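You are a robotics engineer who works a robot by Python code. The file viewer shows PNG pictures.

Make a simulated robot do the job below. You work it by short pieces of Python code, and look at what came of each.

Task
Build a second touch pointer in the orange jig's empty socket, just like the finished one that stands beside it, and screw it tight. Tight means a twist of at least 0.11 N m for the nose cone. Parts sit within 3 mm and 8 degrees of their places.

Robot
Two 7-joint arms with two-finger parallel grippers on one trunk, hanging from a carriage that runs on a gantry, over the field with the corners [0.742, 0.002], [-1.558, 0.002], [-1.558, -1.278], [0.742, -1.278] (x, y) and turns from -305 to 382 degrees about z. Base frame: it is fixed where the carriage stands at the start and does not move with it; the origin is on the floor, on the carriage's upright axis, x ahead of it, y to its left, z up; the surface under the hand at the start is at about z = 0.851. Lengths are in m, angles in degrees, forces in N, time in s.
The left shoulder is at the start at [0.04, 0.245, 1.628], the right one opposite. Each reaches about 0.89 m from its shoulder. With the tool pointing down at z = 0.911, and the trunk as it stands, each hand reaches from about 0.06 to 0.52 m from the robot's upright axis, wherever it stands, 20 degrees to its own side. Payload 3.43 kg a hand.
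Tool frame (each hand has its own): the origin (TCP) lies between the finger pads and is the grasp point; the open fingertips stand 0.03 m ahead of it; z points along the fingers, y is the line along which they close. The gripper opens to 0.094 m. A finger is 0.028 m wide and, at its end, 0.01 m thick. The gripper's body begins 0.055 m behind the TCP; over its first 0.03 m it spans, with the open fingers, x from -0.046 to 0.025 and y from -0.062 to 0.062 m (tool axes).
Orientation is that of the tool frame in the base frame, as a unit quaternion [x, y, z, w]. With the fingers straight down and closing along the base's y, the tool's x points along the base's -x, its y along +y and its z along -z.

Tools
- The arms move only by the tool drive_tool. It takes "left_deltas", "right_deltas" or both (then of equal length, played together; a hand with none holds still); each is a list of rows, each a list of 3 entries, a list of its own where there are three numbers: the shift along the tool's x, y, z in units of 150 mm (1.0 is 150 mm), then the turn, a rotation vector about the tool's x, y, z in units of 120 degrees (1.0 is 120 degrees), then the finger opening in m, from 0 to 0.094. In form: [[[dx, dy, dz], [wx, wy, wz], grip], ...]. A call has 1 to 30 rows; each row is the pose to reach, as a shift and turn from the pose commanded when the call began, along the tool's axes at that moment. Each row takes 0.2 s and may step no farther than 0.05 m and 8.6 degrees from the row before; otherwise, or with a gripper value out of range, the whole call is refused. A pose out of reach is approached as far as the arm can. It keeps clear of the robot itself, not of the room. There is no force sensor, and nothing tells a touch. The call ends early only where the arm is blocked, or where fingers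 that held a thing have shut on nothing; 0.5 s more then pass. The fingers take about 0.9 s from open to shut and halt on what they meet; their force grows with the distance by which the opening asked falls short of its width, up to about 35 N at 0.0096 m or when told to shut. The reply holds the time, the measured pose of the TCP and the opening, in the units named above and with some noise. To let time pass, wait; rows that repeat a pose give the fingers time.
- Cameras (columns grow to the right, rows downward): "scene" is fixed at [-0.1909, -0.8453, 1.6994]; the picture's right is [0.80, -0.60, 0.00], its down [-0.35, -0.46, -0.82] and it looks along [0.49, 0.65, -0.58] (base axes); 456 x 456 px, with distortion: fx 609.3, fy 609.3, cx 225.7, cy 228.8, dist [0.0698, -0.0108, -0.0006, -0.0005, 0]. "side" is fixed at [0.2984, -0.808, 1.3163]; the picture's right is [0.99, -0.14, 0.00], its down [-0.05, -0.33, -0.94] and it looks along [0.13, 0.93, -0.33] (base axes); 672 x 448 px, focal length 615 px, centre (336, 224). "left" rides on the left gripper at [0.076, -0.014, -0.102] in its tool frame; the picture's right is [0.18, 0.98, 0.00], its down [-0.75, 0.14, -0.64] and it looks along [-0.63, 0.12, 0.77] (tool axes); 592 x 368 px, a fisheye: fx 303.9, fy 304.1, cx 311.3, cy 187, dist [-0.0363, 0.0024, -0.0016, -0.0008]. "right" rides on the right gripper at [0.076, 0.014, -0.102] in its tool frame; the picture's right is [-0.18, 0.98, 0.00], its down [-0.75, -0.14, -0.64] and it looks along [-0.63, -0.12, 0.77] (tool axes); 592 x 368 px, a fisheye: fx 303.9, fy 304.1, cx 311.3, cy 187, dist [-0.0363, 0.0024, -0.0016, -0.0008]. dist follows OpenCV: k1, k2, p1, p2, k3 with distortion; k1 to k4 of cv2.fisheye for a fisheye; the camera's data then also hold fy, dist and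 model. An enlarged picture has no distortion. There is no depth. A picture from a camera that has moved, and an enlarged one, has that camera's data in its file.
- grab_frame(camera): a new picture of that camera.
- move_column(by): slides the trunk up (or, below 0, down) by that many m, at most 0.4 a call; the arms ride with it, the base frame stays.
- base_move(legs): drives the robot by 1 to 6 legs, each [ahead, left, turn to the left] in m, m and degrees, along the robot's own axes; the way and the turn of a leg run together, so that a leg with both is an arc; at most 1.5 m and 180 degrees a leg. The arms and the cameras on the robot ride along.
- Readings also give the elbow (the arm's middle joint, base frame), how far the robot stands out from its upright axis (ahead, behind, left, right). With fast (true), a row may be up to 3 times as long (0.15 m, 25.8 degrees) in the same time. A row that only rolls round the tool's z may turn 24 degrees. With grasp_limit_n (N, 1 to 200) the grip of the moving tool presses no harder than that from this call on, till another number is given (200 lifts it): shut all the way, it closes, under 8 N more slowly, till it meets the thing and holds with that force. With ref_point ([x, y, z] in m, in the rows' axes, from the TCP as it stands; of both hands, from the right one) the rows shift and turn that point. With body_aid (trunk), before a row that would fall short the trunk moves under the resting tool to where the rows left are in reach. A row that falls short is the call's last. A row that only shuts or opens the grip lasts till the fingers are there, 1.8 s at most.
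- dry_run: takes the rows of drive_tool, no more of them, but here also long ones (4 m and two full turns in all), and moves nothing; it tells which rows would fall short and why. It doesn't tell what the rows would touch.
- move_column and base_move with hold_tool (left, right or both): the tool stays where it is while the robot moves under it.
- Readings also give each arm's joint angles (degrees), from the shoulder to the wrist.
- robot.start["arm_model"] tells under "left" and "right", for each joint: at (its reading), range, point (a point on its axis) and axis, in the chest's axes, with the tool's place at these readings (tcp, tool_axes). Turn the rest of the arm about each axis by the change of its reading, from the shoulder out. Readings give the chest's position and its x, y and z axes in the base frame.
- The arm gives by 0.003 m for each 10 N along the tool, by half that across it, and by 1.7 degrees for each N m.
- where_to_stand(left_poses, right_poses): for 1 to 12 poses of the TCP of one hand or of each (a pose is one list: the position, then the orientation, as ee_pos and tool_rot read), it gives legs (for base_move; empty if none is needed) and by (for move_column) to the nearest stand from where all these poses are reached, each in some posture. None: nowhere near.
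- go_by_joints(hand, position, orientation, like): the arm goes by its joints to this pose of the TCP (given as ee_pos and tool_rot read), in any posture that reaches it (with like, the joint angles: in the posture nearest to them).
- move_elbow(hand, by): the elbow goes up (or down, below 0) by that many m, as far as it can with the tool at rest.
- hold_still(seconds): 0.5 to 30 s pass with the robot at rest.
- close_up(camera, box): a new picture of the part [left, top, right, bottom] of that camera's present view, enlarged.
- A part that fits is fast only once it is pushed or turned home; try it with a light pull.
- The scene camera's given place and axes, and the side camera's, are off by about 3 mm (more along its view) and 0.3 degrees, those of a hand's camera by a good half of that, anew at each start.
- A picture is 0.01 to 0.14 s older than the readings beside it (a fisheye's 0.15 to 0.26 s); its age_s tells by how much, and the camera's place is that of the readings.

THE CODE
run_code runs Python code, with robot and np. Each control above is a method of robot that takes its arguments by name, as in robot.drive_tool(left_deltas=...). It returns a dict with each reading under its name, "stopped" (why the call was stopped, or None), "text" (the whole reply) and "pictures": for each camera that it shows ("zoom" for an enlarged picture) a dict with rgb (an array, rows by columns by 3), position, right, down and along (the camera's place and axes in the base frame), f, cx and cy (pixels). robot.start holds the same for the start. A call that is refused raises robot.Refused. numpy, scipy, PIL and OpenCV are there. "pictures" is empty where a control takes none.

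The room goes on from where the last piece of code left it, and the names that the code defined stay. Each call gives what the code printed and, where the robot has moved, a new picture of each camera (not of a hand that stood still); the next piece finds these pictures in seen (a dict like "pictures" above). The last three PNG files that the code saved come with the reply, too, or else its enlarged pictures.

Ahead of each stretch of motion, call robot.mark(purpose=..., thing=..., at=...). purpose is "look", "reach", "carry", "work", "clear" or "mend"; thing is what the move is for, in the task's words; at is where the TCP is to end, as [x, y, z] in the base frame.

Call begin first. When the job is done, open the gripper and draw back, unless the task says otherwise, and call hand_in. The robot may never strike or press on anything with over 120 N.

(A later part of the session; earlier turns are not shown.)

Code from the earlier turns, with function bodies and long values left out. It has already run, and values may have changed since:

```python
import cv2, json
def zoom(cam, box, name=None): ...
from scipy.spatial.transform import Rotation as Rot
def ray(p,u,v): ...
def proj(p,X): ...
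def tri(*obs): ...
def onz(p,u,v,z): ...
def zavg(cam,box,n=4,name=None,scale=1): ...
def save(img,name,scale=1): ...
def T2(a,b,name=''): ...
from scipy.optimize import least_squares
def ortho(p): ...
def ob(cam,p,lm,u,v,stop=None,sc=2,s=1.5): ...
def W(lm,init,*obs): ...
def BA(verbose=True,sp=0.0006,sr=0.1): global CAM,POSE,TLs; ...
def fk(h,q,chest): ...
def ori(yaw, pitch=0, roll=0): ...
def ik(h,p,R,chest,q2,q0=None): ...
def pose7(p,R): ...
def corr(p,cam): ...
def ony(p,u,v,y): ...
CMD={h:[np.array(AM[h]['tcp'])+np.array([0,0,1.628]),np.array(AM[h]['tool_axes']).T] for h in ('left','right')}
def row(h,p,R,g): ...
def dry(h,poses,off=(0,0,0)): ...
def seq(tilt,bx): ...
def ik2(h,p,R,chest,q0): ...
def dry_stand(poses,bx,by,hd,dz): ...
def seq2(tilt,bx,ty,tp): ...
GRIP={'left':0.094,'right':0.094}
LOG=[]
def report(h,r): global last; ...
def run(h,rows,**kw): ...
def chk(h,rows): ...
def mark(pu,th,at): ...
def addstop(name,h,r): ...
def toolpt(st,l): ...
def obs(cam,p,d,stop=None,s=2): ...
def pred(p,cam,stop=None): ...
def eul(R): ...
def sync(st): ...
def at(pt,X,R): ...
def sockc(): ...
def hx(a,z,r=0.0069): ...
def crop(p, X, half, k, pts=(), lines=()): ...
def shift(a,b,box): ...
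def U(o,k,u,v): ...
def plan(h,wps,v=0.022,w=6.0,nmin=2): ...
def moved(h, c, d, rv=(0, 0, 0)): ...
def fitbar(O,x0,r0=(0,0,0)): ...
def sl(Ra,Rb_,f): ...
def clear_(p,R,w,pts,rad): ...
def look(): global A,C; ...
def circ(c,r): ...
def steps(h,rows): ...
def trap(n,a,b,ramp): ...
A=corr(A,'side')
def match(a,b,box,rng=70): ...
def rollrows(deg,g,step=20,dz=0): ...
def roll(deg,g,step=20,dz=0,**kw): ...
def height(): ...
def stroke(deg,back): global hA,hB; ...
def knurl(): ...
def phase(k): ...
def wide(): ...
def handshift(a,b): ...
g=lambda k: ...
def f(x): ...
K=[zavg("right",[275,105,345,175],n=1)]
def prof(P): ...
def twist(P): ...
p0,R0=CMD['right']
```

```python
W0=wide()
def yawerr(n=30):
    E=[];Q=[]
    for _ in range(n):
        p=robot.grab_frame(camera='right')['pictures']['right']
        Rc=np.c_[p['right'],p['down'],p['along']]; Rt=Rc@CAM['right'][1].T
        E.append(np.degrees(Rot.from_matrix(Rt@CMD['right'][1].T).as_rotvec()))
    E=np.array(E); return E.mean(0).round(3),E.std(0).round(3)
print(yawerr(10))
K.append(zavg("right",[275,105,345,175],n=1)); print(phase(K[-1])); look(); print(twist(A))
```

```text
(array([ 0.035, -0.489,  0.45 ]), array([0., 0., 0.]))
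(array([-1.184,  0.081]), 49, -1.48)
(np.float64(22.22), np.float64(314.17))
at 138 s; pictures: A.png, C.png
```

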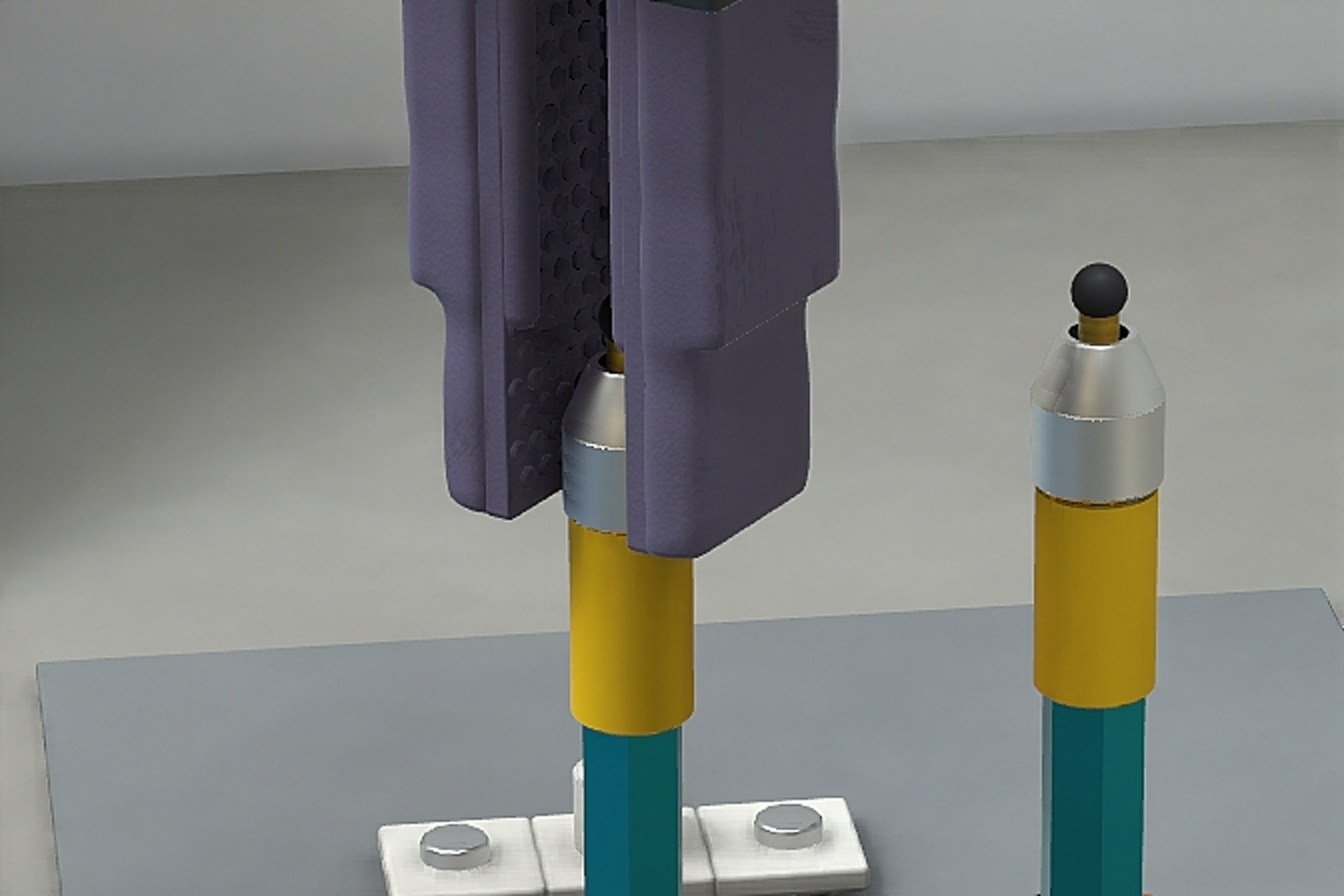

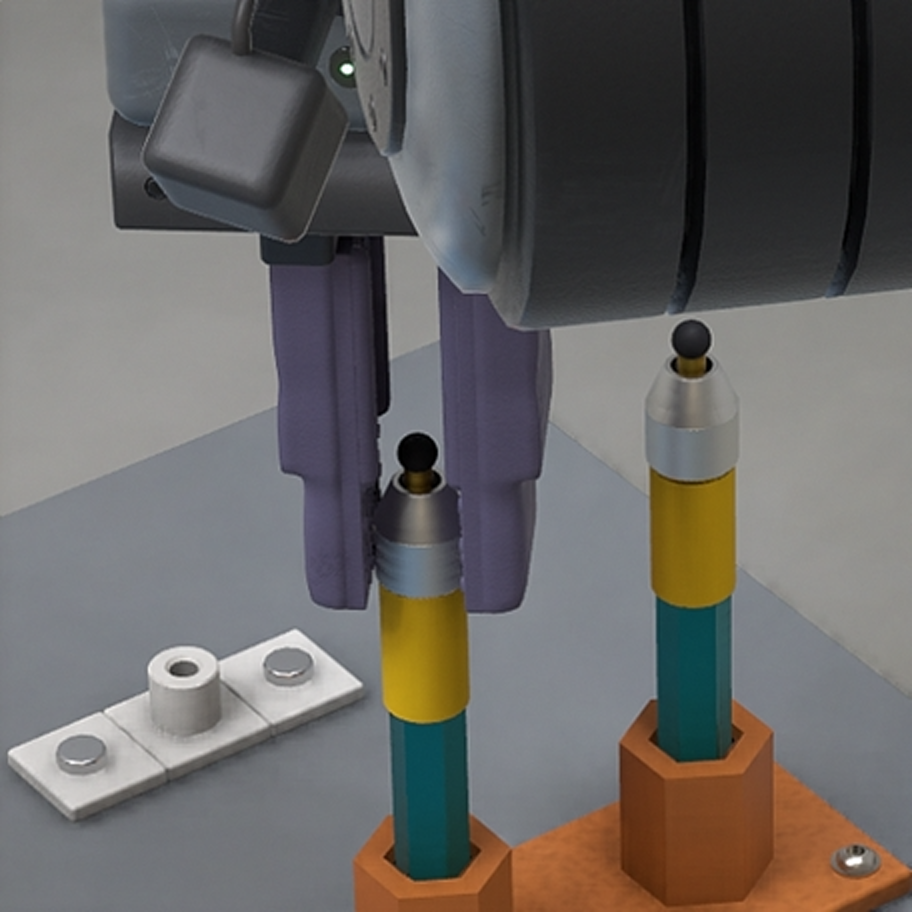

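```python
prev=None
for h,p,R,r in LOG[-62:]:
    if h!='right': continue
    Rm=Rot.from_quat(r['right_tool_rot']).as_matrix(); a=np.degrees(Rot.from_matrix(Rm@R.T).as_rotvec())
    y=eul(R)[0]
    print(r['clock'],round(y,1),r['right_width'],a.round(2), r['right_joint angles'])
```

```text
3.0 -6.5 0.0411 [-0.11 -0.3   0.18] [16.0, -5.8, -12.5, 63.5, -15.5, -87.6, 35.4]
7.8 -6.5 0.0411 [-0.11 -0.3   0.3 ] [-17.4, 3.1, -21.8, 100.4, -14.0, -89.9, 42.1]
10.2 -6.8 0.0352 [ 0.04 -0.49  0.27] [6.0, -10.1, -4.1, 40.9, -13.2, -88.1, 28.2]
11.7 -7.0 0.023 [-0.34  0.19 -0.04] [10.6, -10.2, -4.1, 30.8, -11.2, -82.9, 27.2]
12.8 -7.0 0.0123 [-0.44  0.2  -0.  ] [10.6, -10.2, -4.1, 30.7, -11.2, -82.9, 27.2]
17.9 0.4 0.0123 [ 0.43 -0.1   0.04] [-2.9, -2.5, -105.2, 51.7, 73.6, -38.9, 47.2]
20.2 0.4 0.0 [ 0.09  0.15 -0.19] [-3.4, -5.7, -105.5, 43.5, 70.0, -38.7, 53.3]
23.4 10.0 0.0339 [-0.15  0.12 -0.1 ] [-2.9, 12.2, -66.8, 82.2, 4.7, -57.7, 52.7]
24.4 9.9 0.011 [-0.04  0.13  0.08] [-2.8, 12.2, -66.8, 82.1, 4.7, -57.7, 52.7]
27.3 30.1 0.011 [ 0.12  0.33 -0.08] [4.2, 16.0, -102.9, 76.1, 48.6, -32.7, 35.6]
28.6 29.9 0.011 [-0.07 -0.24  0.49] [3.9, 15.1, -102.8, 73.2, 47.8, -31.2, 36.5]
30.3 29.9 0.011 [-0.07 -0.24  0.49] [2.9, 12.5, -101.7, 66.0, 45.7, -27.6, 39.6]
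31.1 29.9 0.0338 [-0.07 -0.24  0.49] [2.9, 12.5, -101.6, 65.8, 45.5, -27.5, 39.8]
34.2 26.0 0.0338 [-0.06 -0.13  0.06] [-0.2, 15.9, -75.9, 74.7, 4.6, -54.1, 46.7]
35.2 26.0 0.0144 [-0.11  0.14  0.02] [-0.2, 15.9, -76.0, 74.7, 4.6, -54.1, 46.7]
38.2 20.0 0.0144 [0.   0.12 0.44] [1.1, 14.6, -75.5, 93.2, 7.6, -74.5, 48.2]
39.8 20.5 0.0144 [-0.11  0.11 -0.04] [1.0, 13.8, -75.4, 90.5, 7.5, -72.6, 48.2]
41.7 20.5 0.0144 [ 0.01  0.13 -0.15] [0.9, 12.0, -75.1, 84.0, 7.3, -67.6, 48.2]
42.5 20.4 0.0324 [ 0.06  0.12 -0.04] [0.9, 11.9, -75.1, 83.7, 7.3, -67.5, 48.2]
46.2 36.0 0.0265 [-0.07  0.11 -0.04] [8.3, -6.8, -85.4, 50.4, 5.4, -48.2, 45.8]
48.0 35.9 0.0076 [-0.13  0.15  0.05] [8.3, -6.8, -85.4, 50.4, 5.4, -48.2, 45.8]
51.5 22.0 0.0076 [ 0.22  0.12 -0.1 ] [7.4, 17.9, -88.0, 95.4, 17.5, -70.8, 49.8]
52.6 21.7 0.0076 [ 0.09 -0.15  0.09] [7.1, 17.4, -88.0, 93.9, 17.4, -69.6, 49.9]
53.7 21.7 0.0076 [ 0.09 -0.15  0.09] [6.9, 17.1, -87.8, 92.6, 17.2, -68.7, 50.0]
55.0 21.7 0.0076 [ 0.09 -0.15  0.09] [6.4, 16.6, -87.3, 90.6, 16.7, -67.1, 50.1]
56.2 21.7 0.0315 [ 0.09 -0.15  0.09] [6.4, 16.5, -87.2, 90.5, 16.7, -67.1, 50.1]
61.1 90.0 0.0345 [-0.24 -0.24  0.32] [11.1, 11.4, -74.8, 64.6, -23.5, -54.4, 3.7]
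62.1 90.3 0.0294 [-0.    0.16  0.19] [11.0, 11.2, -74.4, 64.3, -23.9, -54.0, 3.6]
68.7 -124.0 0.0164 [ 0.09  0.31 -0.21] [33.9, 5.3, -97.1, 83.9, -67.1, -53.4, -75.1]
70.7 -124.1 0.0164 [ 0.11 -0.46 -0.07] [33.8, 5.2, -100.0, 81.0, -60.5, -52.6, -79.5]
71.9 -124.1 0.0164 [ 0.11 -0.46 -0.07] [33.8, 4.9, -100.8, 79.7, -58.6, -51.9, -80.8]
72.6 -124.1 0.0164 [ 0.01 -0.51 -0.07] [33.7, 4.7, -101.0, 79.2, -58.1, -51.7, -81.2]
76.4 -34.1 0.0163 [-0.29 -0.15 -0.2 ] [-12.2, -0.6, -57.8, 82.5, 39.0, -72.8, 53.8]
77.2 -34.1 0.0282 [-0.39 -0.48 -0.05] [-11.9, -0.5, -58.4, 82.2, 39.4, -72.6, 54.0]
81.3 -97.1 0.0282 [-0.12 -0.56 -0.08] [39.7, 1.7, -109.8, 79.0, -57.4, -45.8, -99.9]
82.7 -97.1 0.0164 [-0.12 -0.56 -0.08] [39.7, 1.7, -109.8, 79.0, -57.4, -45.8, -100.0]
87.5 -57.1 0.0162 [-0.12 -0.46 -0.1 ] [-14.8, -4.1, -54.5, 81.2, 46.9, -69.5, 65.4]
88.2 -57.1 0.0283 [-0.17 -0.56  0.  ] [-14.8, -4.2, -54.5, 81.2, 46.9, -69.5, 65.4]
92.5 -97.1 0.0283 [-0.12 -0.56  0.  ] [39.9, 1.5, -110.1, 79.1, -57.3, -45.7, -99.6]
94.2 -97.1 0.0162 [-0.12 -0.56  0.  ] [39.9, 1.5, -110.2, 79.1, -57.2, -45.6, -99.7]
98.9 -61.1 0.0163 [ 0.04 -0.16 -0.46] [-15.5, -5.1, -53.3, 81.0, 48.0, -68.8, 67.4]
99.8 -61.1 0.0279 [-0.12 -0.2  -0.2 ] [-15.5, -5.2, -53.1, 80.8, 47.8, -68.6, 67.3]
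104.6 -37.1 0.0279 [ 0.04 -0.25  0.05] [52.0, -7.1, -128.7, 80.3, -51.3, -32.2, -143.6]
106.1 -37.1 0.0162 [-0.   -0.36  0.05] [52.0, -7.2, -128.7, 80.2, -51.4, -32.3, -143.5]
109.9 72.9 0.0162 [-0.28 -0.2   0.05] [-0.3, 9.1, -64.9, 84.8, -13.8, -76.2, 5.7]
112.5 8.9 0.0162 [ 0.04 -0.46  0.19] [-7.3, 5.5, -62.1, 84.7, 17.3, -75.7, 36.3]
114.9 -47.4 0.0162 [-0.14 -0.31  0.1 ] [-13.5, -2.5, -56.1, 81.4, 42.9, -70.9, 61.3]
116.6 -73.6 0.0162 [ 0.14 -0.39  0.05] [-17.2, -7.6, -50.4, 80.2, 50.6, -66.2, 73.9]
117.4 -73.6 0.0281 [ 0.21 -0.3   0.05] [-17.2, -7.6, -50.4, 80.2, 50.6, -66.1, 73.9]
119.9 76.4 0.0281 [ 0.05 -0.25  0.24] [-0.6, 9.1, -64.7, 85.0, -13.2, -76.0, 1.3]
121.4 76.4 0.0163 [ 0.05 -0.25  0.24] [-0.6, 9.1, -64.6, 85.0, -13.3, -76.0, 1.3]
122.9 50.1 0.0163 [ 0.04 -0.36  0.45] [-3.7, 8.2, -63.5, 85.4, -0.5, -76.2, 13.9]
124.8 16.4 0.0163 [ 0.03 -0.23  0.32] [-7.2, 5.7, -61.9, 84.8, 15.8, -75.8, 30.0]
126.5 -17.4 0.0163 [-0.28 -0.31  0.02] [-9.9, 2.3, -60.2, 83.2, 29.7, -74.3, 48.5]
128.3 -51.1 0.0163 [-0.09 -0.46  0.21] [-14.2, -3.1, -55.3, 81.2, 44.0, -70.0, 62.9]
129.5 -62.4 0.0163 [-0.02 -0.26  0.28] [-15.7, -5.6, -52.8, 80.4, 47.9, -68.1, 67.6]
130.5 -62.4 0.0279 [-0.06 -0.1   0.28] [-15.7, -5.6, -52.7, 80.3, 47.9, -68.0, 67.6]
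133.0 79.6 0.0279 [-0.29 -0.54  0.24] [0.3, 9.2, -65.8, 84.6, -13.9, -75.9, -0.3]
134.9 79.6 0.0163 [-0.03 -0.32 -0.17] [-0.1, 9.1, -65.0, 84.6, -14.2, -75.8, -0.4]
136.5 60.9 0.0159 [-0.14 -0.21  0.47] [-2.4, 8.4, -63.9, 84.8, -5.5, -76.3, 8.3]
137.8 49.6 0.0159 [ 0.04 -0.36  0.44] [-3.7, 8.0, -63.5, 85.1, -0.1, -76.0, 13.7]
at 138 s; pictures: none, as the robot has not moved
```

```python
p0,R0=CMD['right']
W0=wide()
run('right',[(p0,R0,0.0)]*3,grasp_limit_n=2)
W1=wide(); print(handshift(W0,W1))
K.append(zavg("right",[275,105,345,175],n=1)); print(phase(K[-1])); look(); print(twist(A))
```

```text
t 138.5 stop None pos [0.3956 0.041  0.9827] err mm [-0.7 -1.3  0.1] deg [ 0.14 -0.31 -0.07] w 0.0163 q [-3.8, 8.0, -63.5, 85.1, 0.2, -76.0, 14.0] chest [0.2111, -0.0013, 1.6277]
(4, array([0.93, 1.06, 2.11]), array([-0.622,  0.277, -0.98 ]), np.float64(0.027))
(array([-1.181,  0.081]), 49, -1.7)
(np.float64(22.48), np.float64(314.47))
at 139 s; pictures: scene, side, A.png, C.png
```

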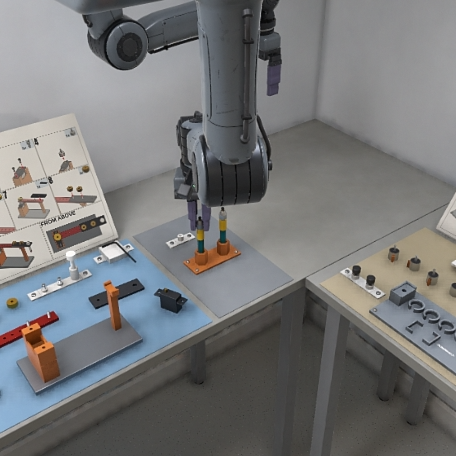

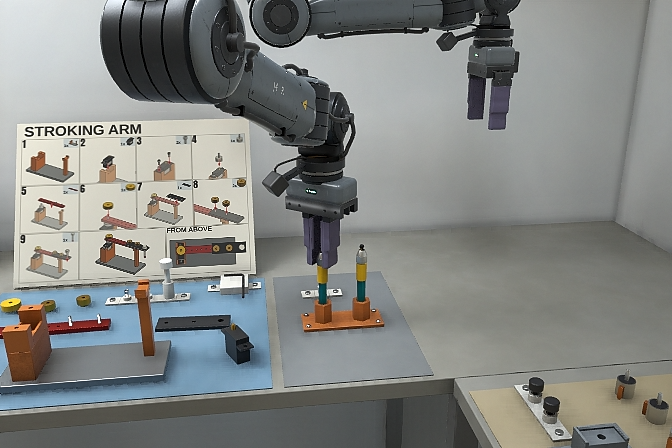

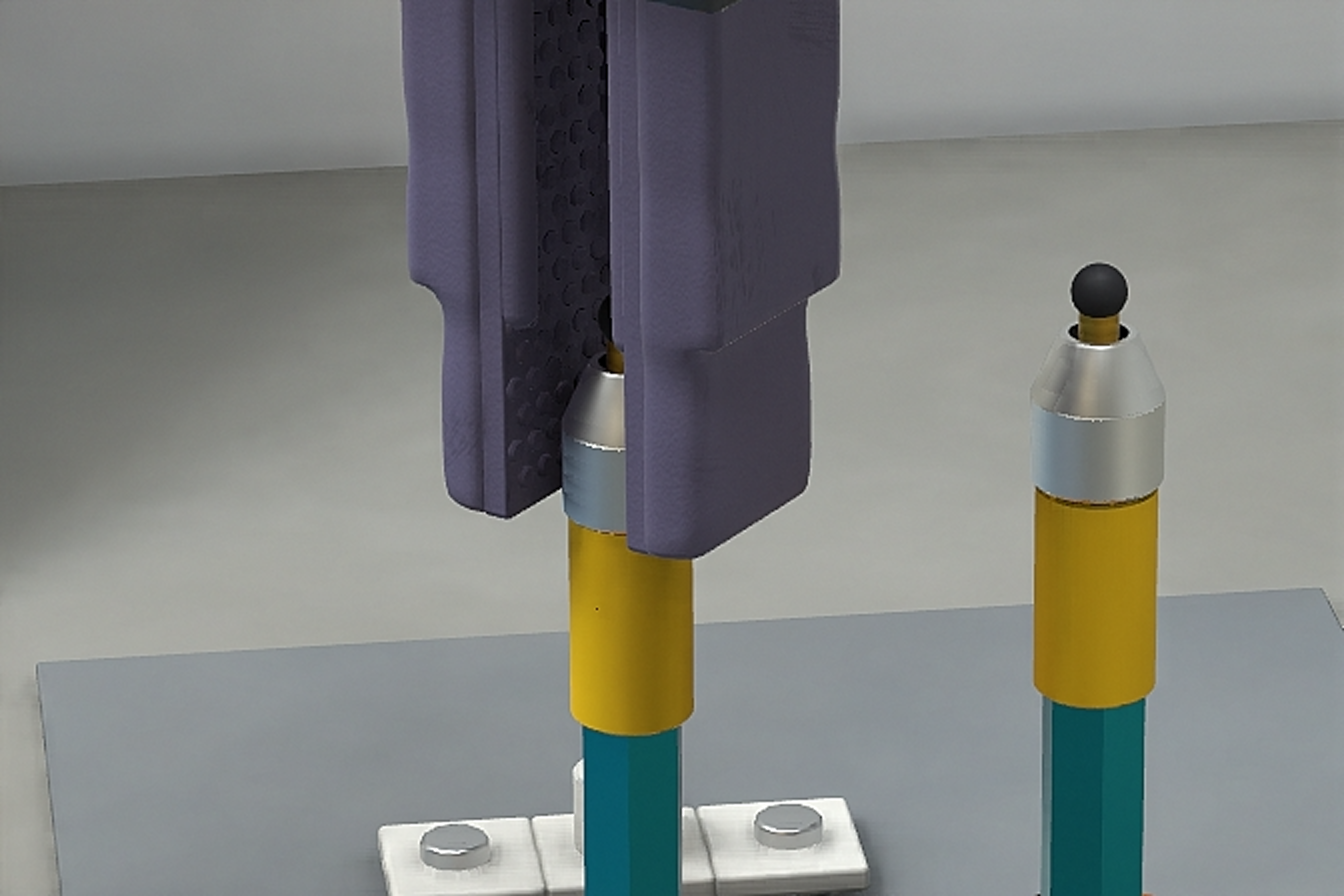

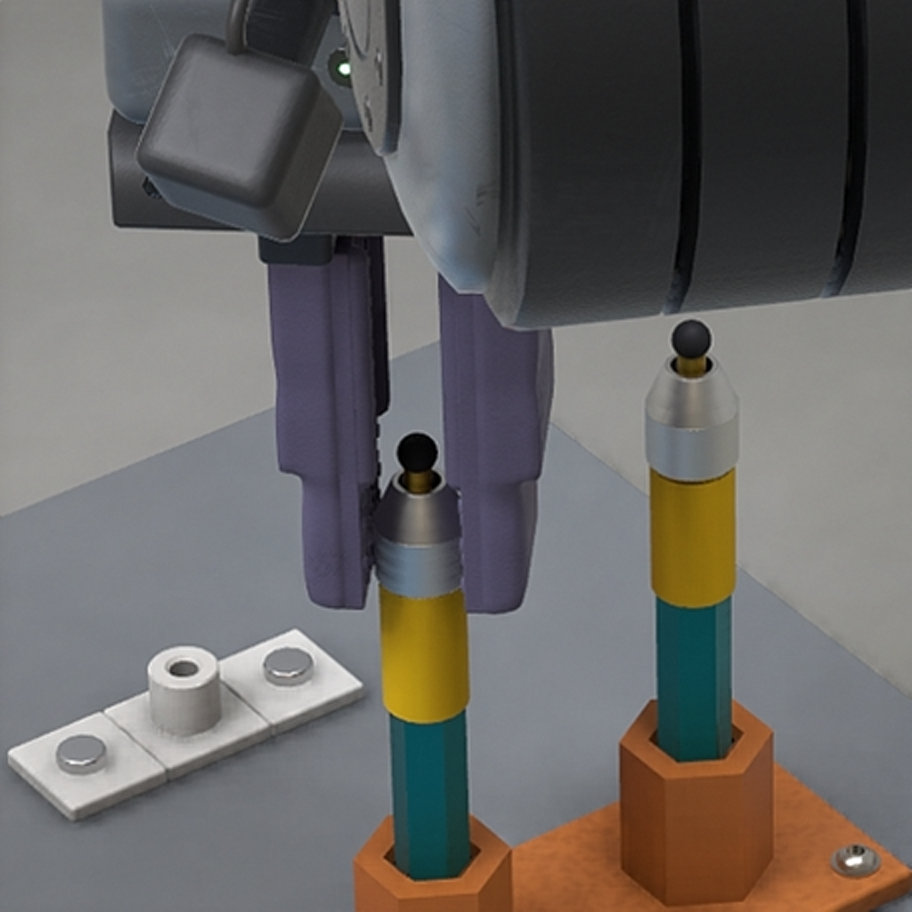

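```python
W2=wide()
K.append(zavg("right",[275,105,345,175],n=1)); print(phase(K[-1])); look(); print(twist(A))
def handshift2(a,b,show=False):
    o,Rm=CAM['right']; p,R=CMD['right']; q=dict(a); Rc_=np.c_[a['right'],a['down'],a['along']]; c0=np.array(a['position'])
    g=lambda k:cv2.GaussianBlur(cv2.cvtColor(k['rgb'],cv2.COLOR_RGB2GRAY),(0,0),0.8)
    H,Wd=g(a).shape; m=np.full((H,Wd),255,np.uint8)
    hsv=a['rgb'].astype(int); dark=(hsv.sum(2)<200)|((hsv[...,2]-hsv[...,1]>14)&(hsv[...,0]>=hsv[...,1]))
    m[int(a['cy'])+10:]=0; m[int(a['cy']-0.33*a['f']):,int(a['cx']-0.3*a['f']):int(a['cx']+0.22*a['f'])]=0
    pts=cv2.goodFeaturesToTrack(g(a),300,0.01,6,mask=m)
    p2,st,_=cv2.calcOpticalFlowPyrLK(g(a),g(b),pts,None,winSize=(13,13),maxLevel=1); ok=(st[:,0]==1)&(np.linalg.norm(p2-pts,axis=2)[:,0]<8)
    X=np.array([onz(q,*x[0],0.858) for x in pts[ok]]); U2=p2[ok][:,0]
    def f(x):
        Q=Rot.from_rotvec(x[3:]).as_matrix(); Rc2=Q@Rc_; q2=dict(q); q2.update(position=p+x[:3]+Q@(c0-p),right=Rc2[:,0],down=Rc2[:,1],along=Rc2[:,2]); return (proj(q2,X)-U2).ravel()
    s=least_squares(f,np.zeros(6),loss='soft_l1',f_scale=0.1,x_scale=1e-3); s3=least_squares(lambda x:f(np.array([x[0],x[1],0,0,0,x[2]])),np.zeros(3),loss='soft_l1',f_scale=0.1,x_scale=1e-3)
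    if show:
        im=a['rgb'].copy()
        for u,v in zip(pts[ok][:,0],U2): cv2.line(im,tuple(int(t) for t in u),tuple(int(t) for t in u+8*(v-u)),(255,0,0),1)
        save(im,'flow.png',2)
    return len(X),(s.x[:3]*1000).round(2),np.degrees(s.x[3:]).round(3),np.median(abs(s.fun)).round(3),(s3.x[:2]*1000).round(2),np.degrees(s3.x[2]).round(3),np.median(abs(s3.fun)).round(3)
print(handshift2(W0,W1,True)); print(handshift2(W0,W2))
```

```text
(array([-1.181,  0.079]), 49, -1.68)
(np.float64(22.46), np.float64(314.45))
(60, array([-0.03, -0.05,  0.1 ]), array([ 0.091, -0.03 , -1.2  ]), np.float64(0.481), array([0.02, 0.22]), np.float64(-1.201), np.float64(0.483))
(51, array([-0.16,  0.28,  0.02]), array([-0.062, -0.051, -1.337]), np.float64(0.236), array([-0.03,  0.11]), np.float64(-1.331), np.float64(0.244))
at 139 s; pictures: A.png, C.png, flow.png
```

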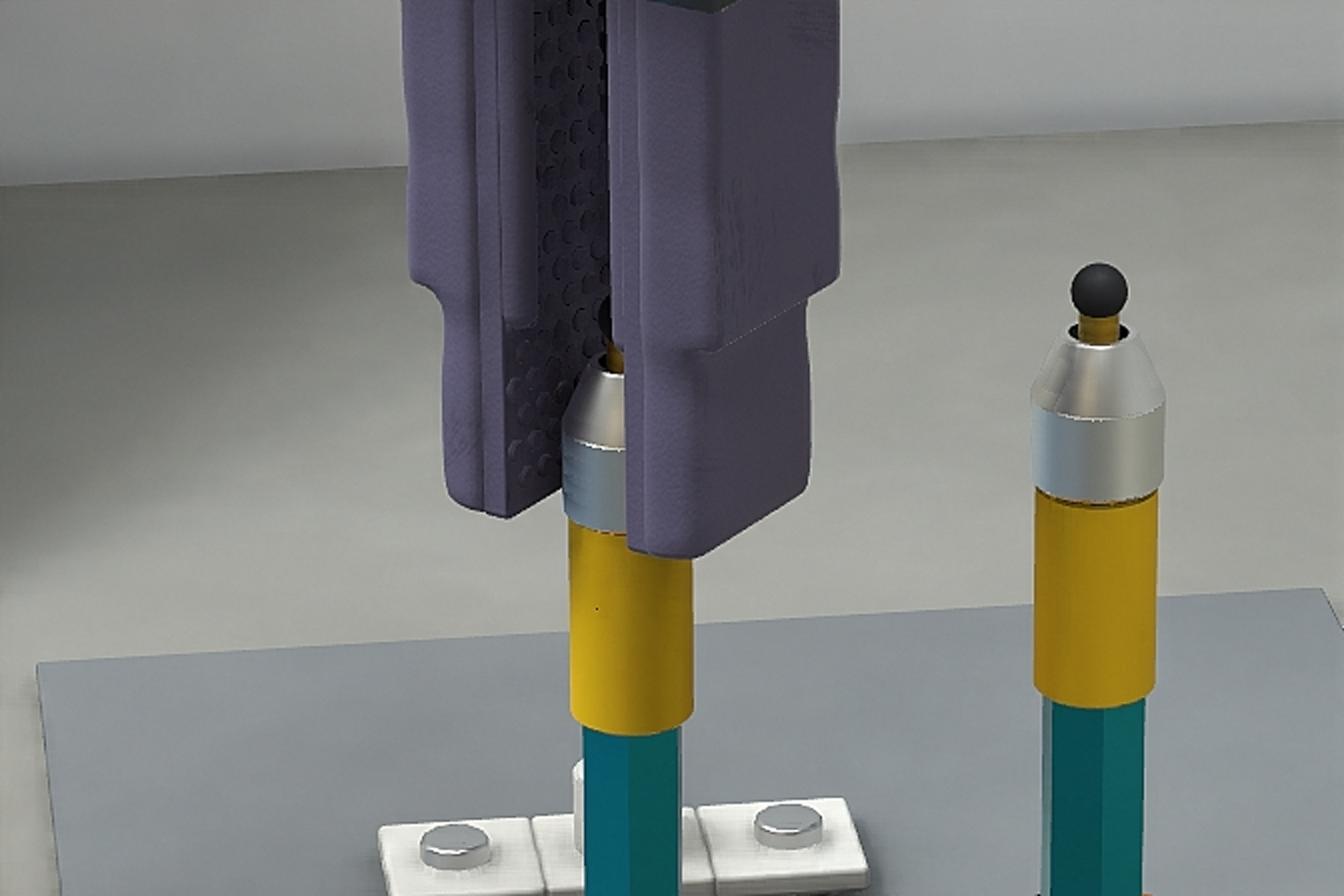

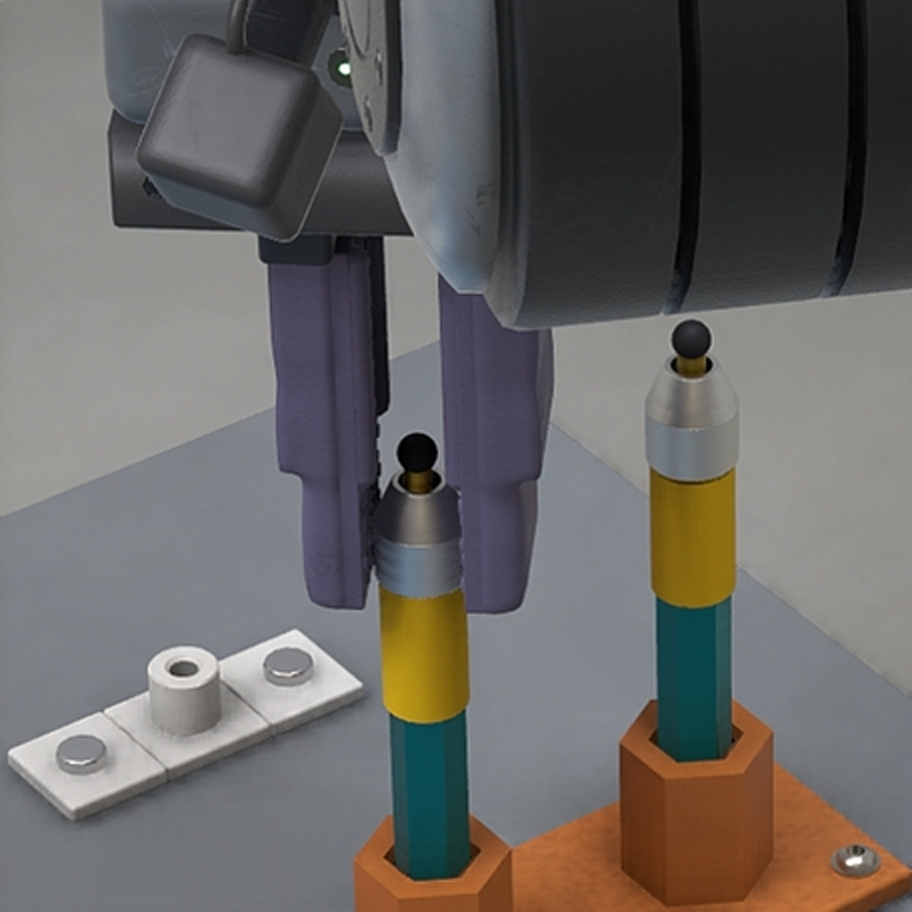

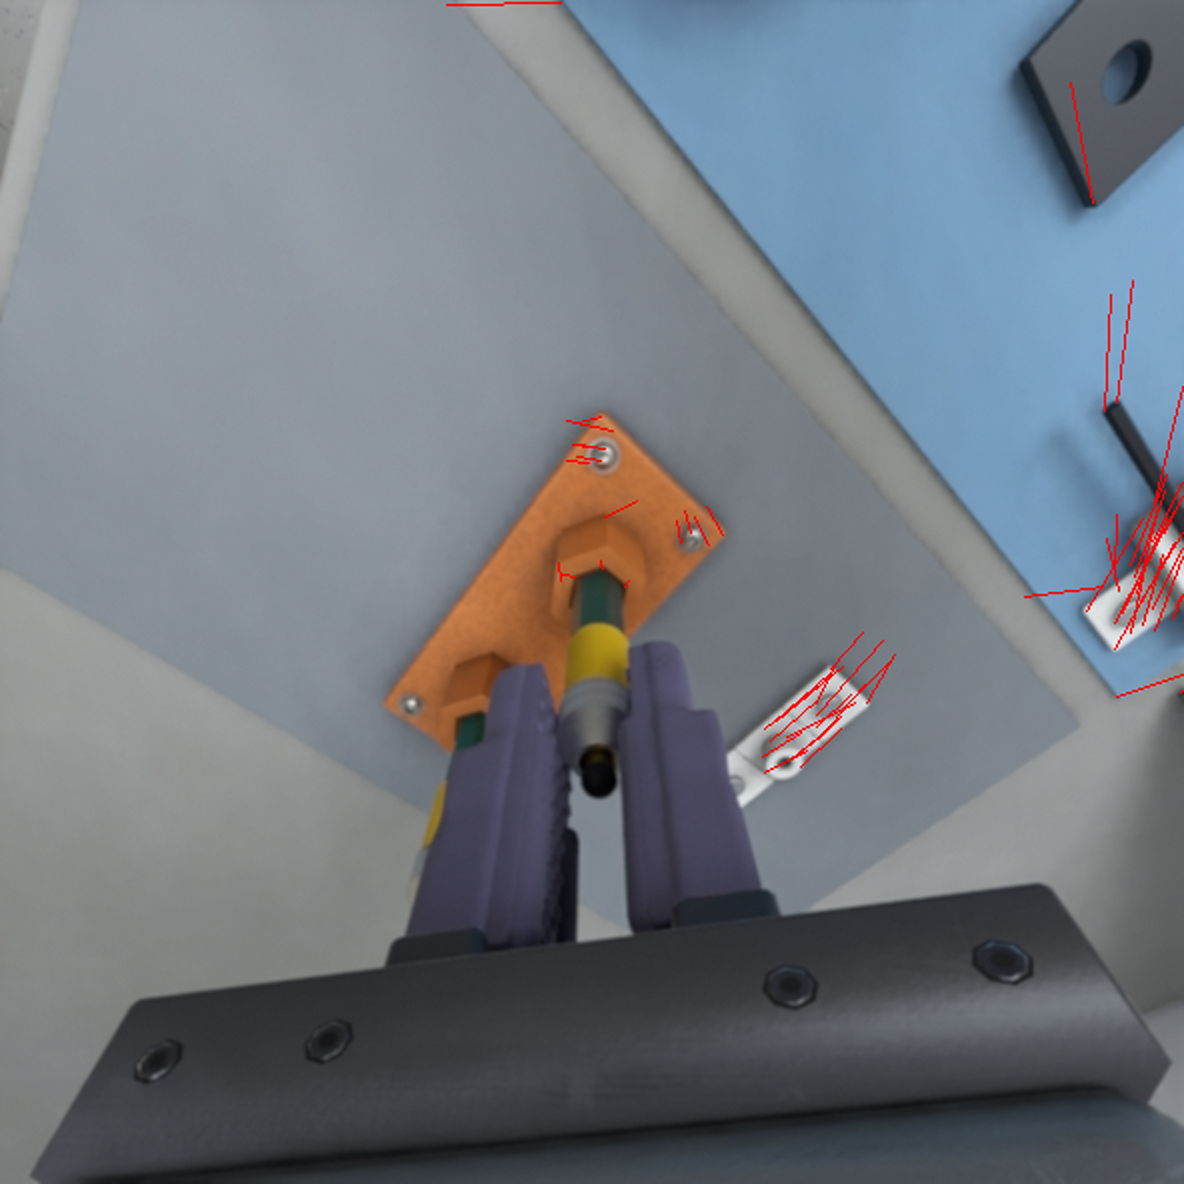

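```python
mark('work','centre the tightened pointer in its socket',CMD['right'][0])
roll(-8.5,0.0,step=4,grasp_limit_n=3)
K.append(zavg("right",[275,105,345,175],n=1)); print(phase(K[-1])); look(); print(twist(A))
```

```text
t 140.5 stop None pos [0.3957 0.0407 0.9827] err mm [-0.6 -1.6  0.1] deg [ 0.02 -0.51  0.04] w 0.0164 q [-2.7, 8.5, -64.1, 85.1, -3.8, -76.0, 9.9] chest [0.2111, -0.0013, 1.6277]
["right joints allow a turn about the tool's z of: [130.0, -310.0]"] yaw [58.1 -0.   0. ]
(array([-1.166,  0.081]), 49, -2.61)
(np.float64(25.4), np.float64(319.45))
at 140 s; pictures: scene, right, side, A.png, C.png
```

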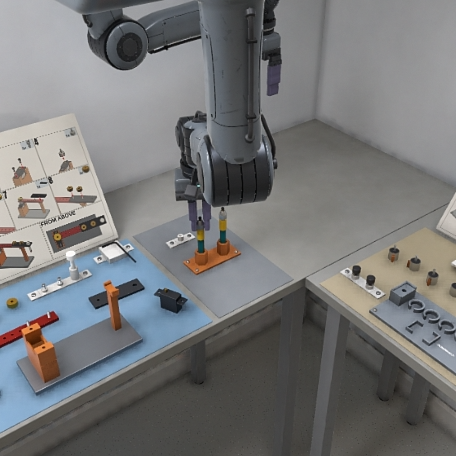

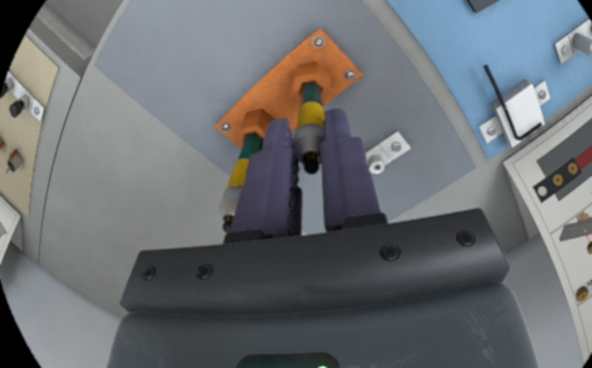

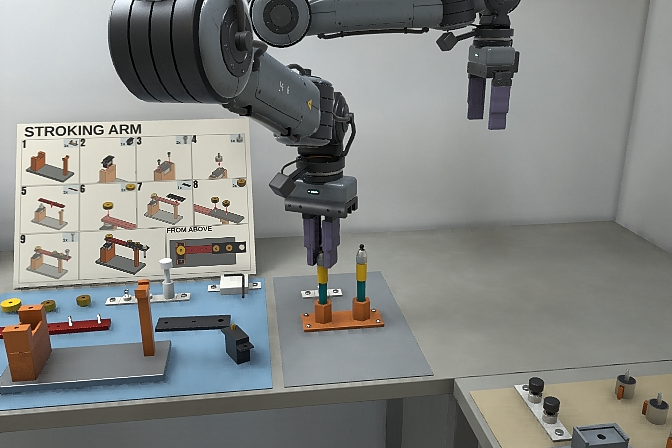

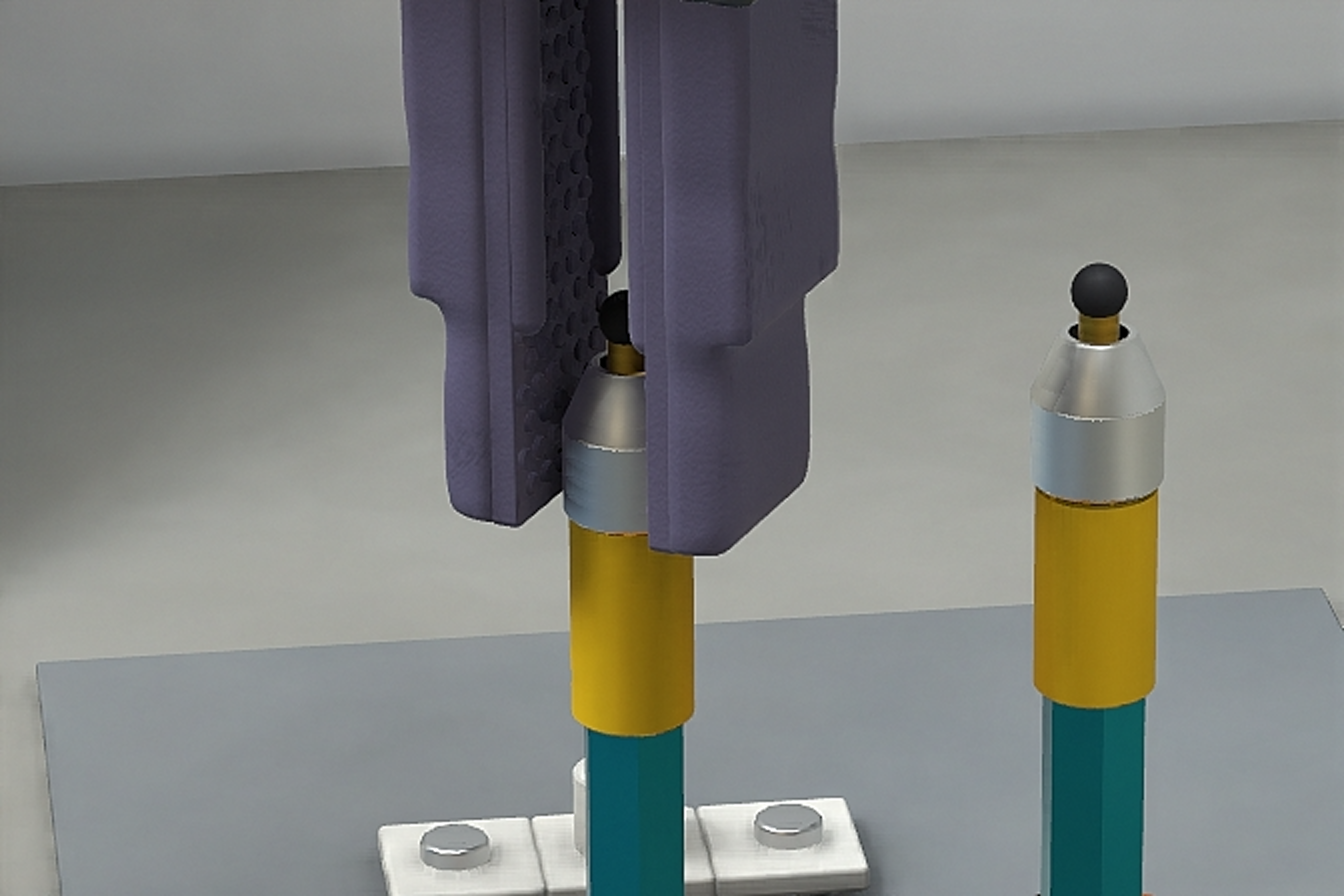

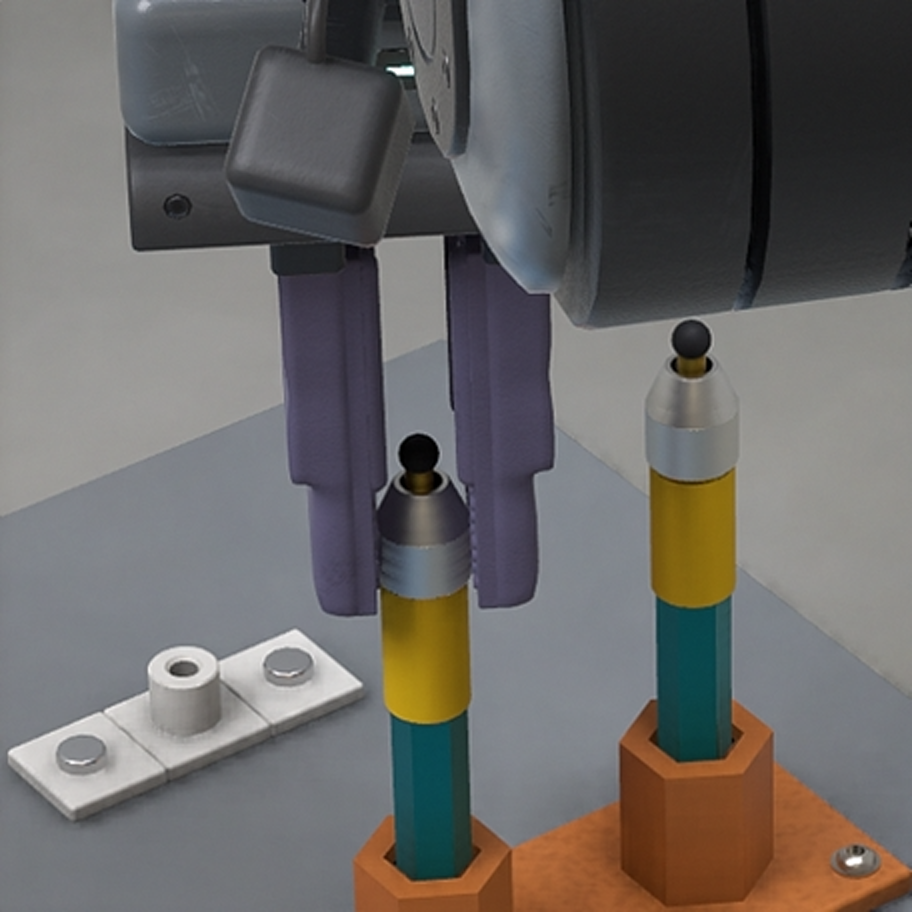

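```python
p0,R0=CMD['right']
pe=p0+np.array([-0.01,-0.04,0.17])
mark('clear','the new touch pointer',pe)
r=run('right',[(p0,R0,0.031)])
if r['right_width']>0.027:
    rows=plan('right',[(p0+[0,0,0.025],R0,0.031,1.5),(p0+[0,0,0.055],R0,0.034),(pe,R0,0.08)])
    print(len(rows), chk('right',rows))
    run('right',rows)
look(); print(twist(A),height())
```

```text
t 141.0 stop None pos [0.3956 0.0407 0.9826] err mm [-0.7 -1.6 -0. ] deg [ 0.02 -0.51  0.04] w 0.0314 q [-2.7, 8.5, -64.1, 85.1, -3.8, -76.0, 9.9] chest [0.2111, -0.0013, 1.6277]
13 every row is in reach
t 143.9 stop None pos [0.385  0.0022 1.1523] err mm [-1.3 -0.1 -0.3] deg [ 0.17 -0.3  -0.06] w 0.0786 q [-11.0, 15.0, -57.3, 120.7, -7.3, -102.0, 7.5] chest [0.211, -0.0013, 1.6275]
(np.float64(25.35), np.float64(319.64)) (np.float64(-0.3), (15.125, 14.0, 0.92, 0.98))
at 144 s; pictures: scene, right, side, A.png, C.png
```

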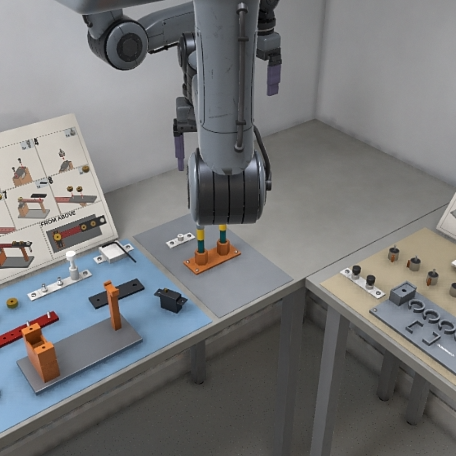

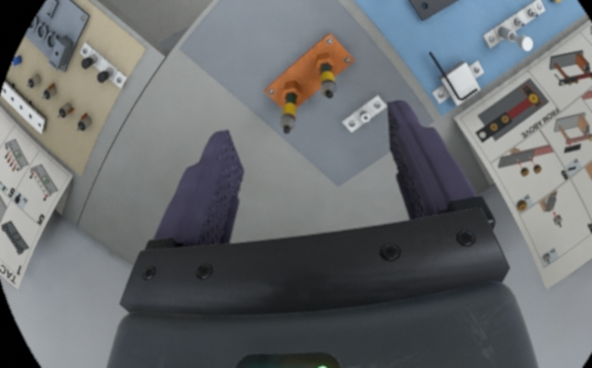

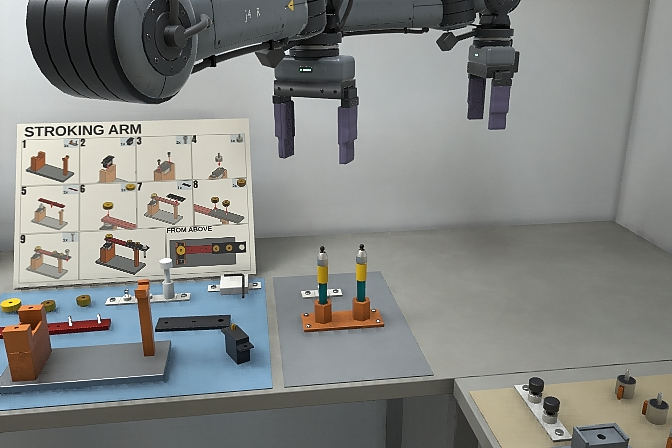

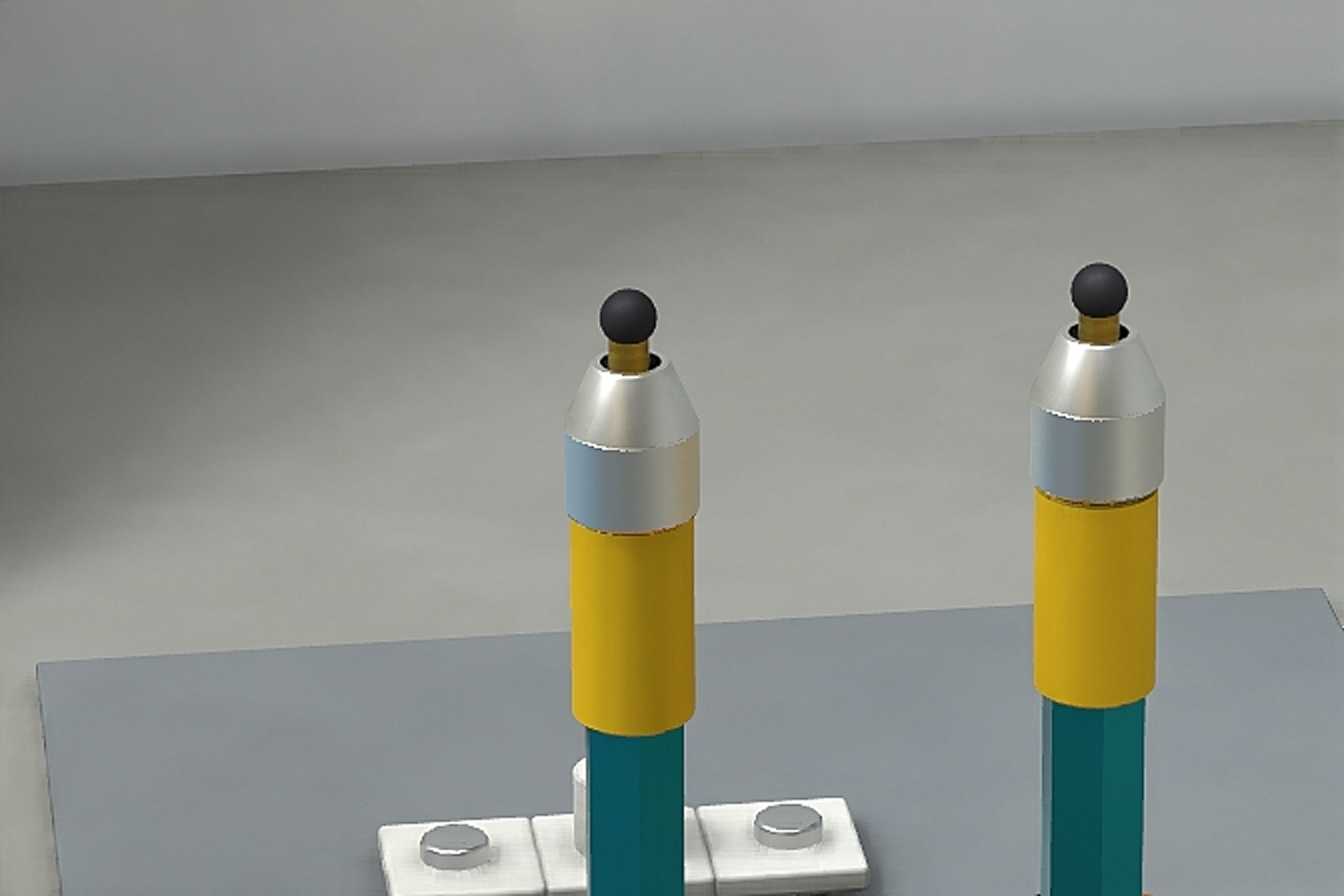

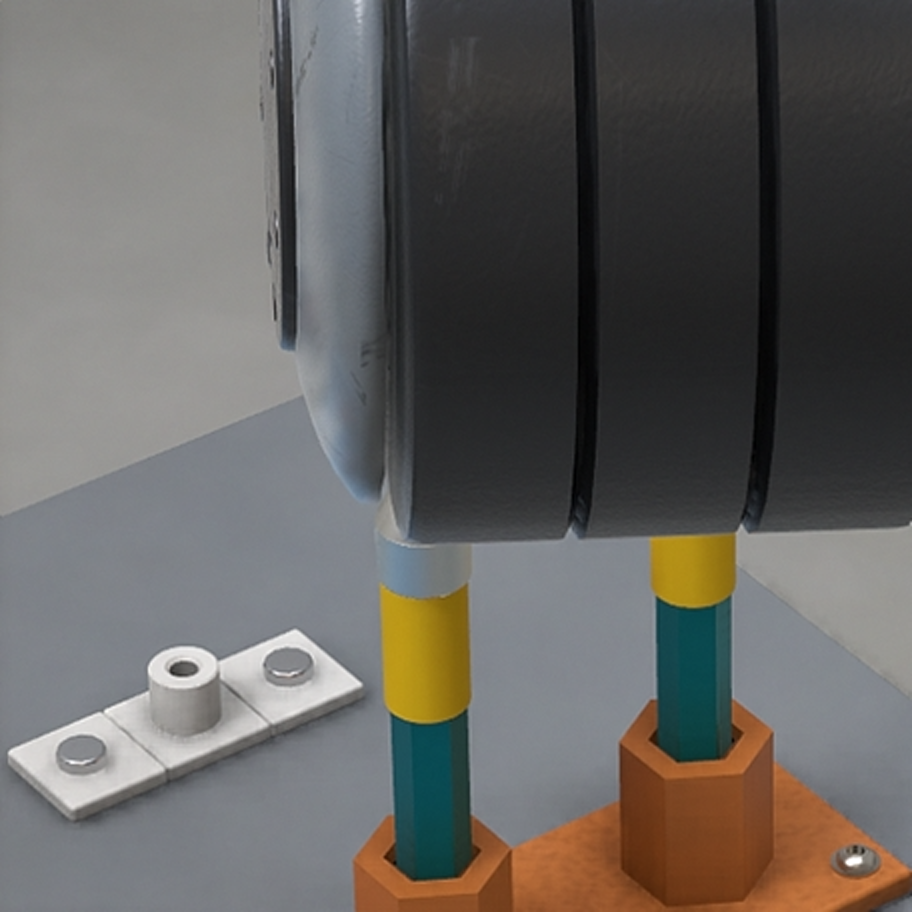

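```python
s0=robot.start['pictures']['side']['rgb']; s1=robot.grab_frame(camera='side')['pictures']['side']['rgb']
save(np.vstack([s0[200:],s1[200:]]),'cmp.png',2)
F=zavg("side",[262,232,422,339],n=2,name="F.png",scale=2)
G_=zavg("right",[250,20,400,150],n=2,name="G.png",scale=2)
```

```text
at 144 s; pictures: cmp.png, F.png, G.png
```

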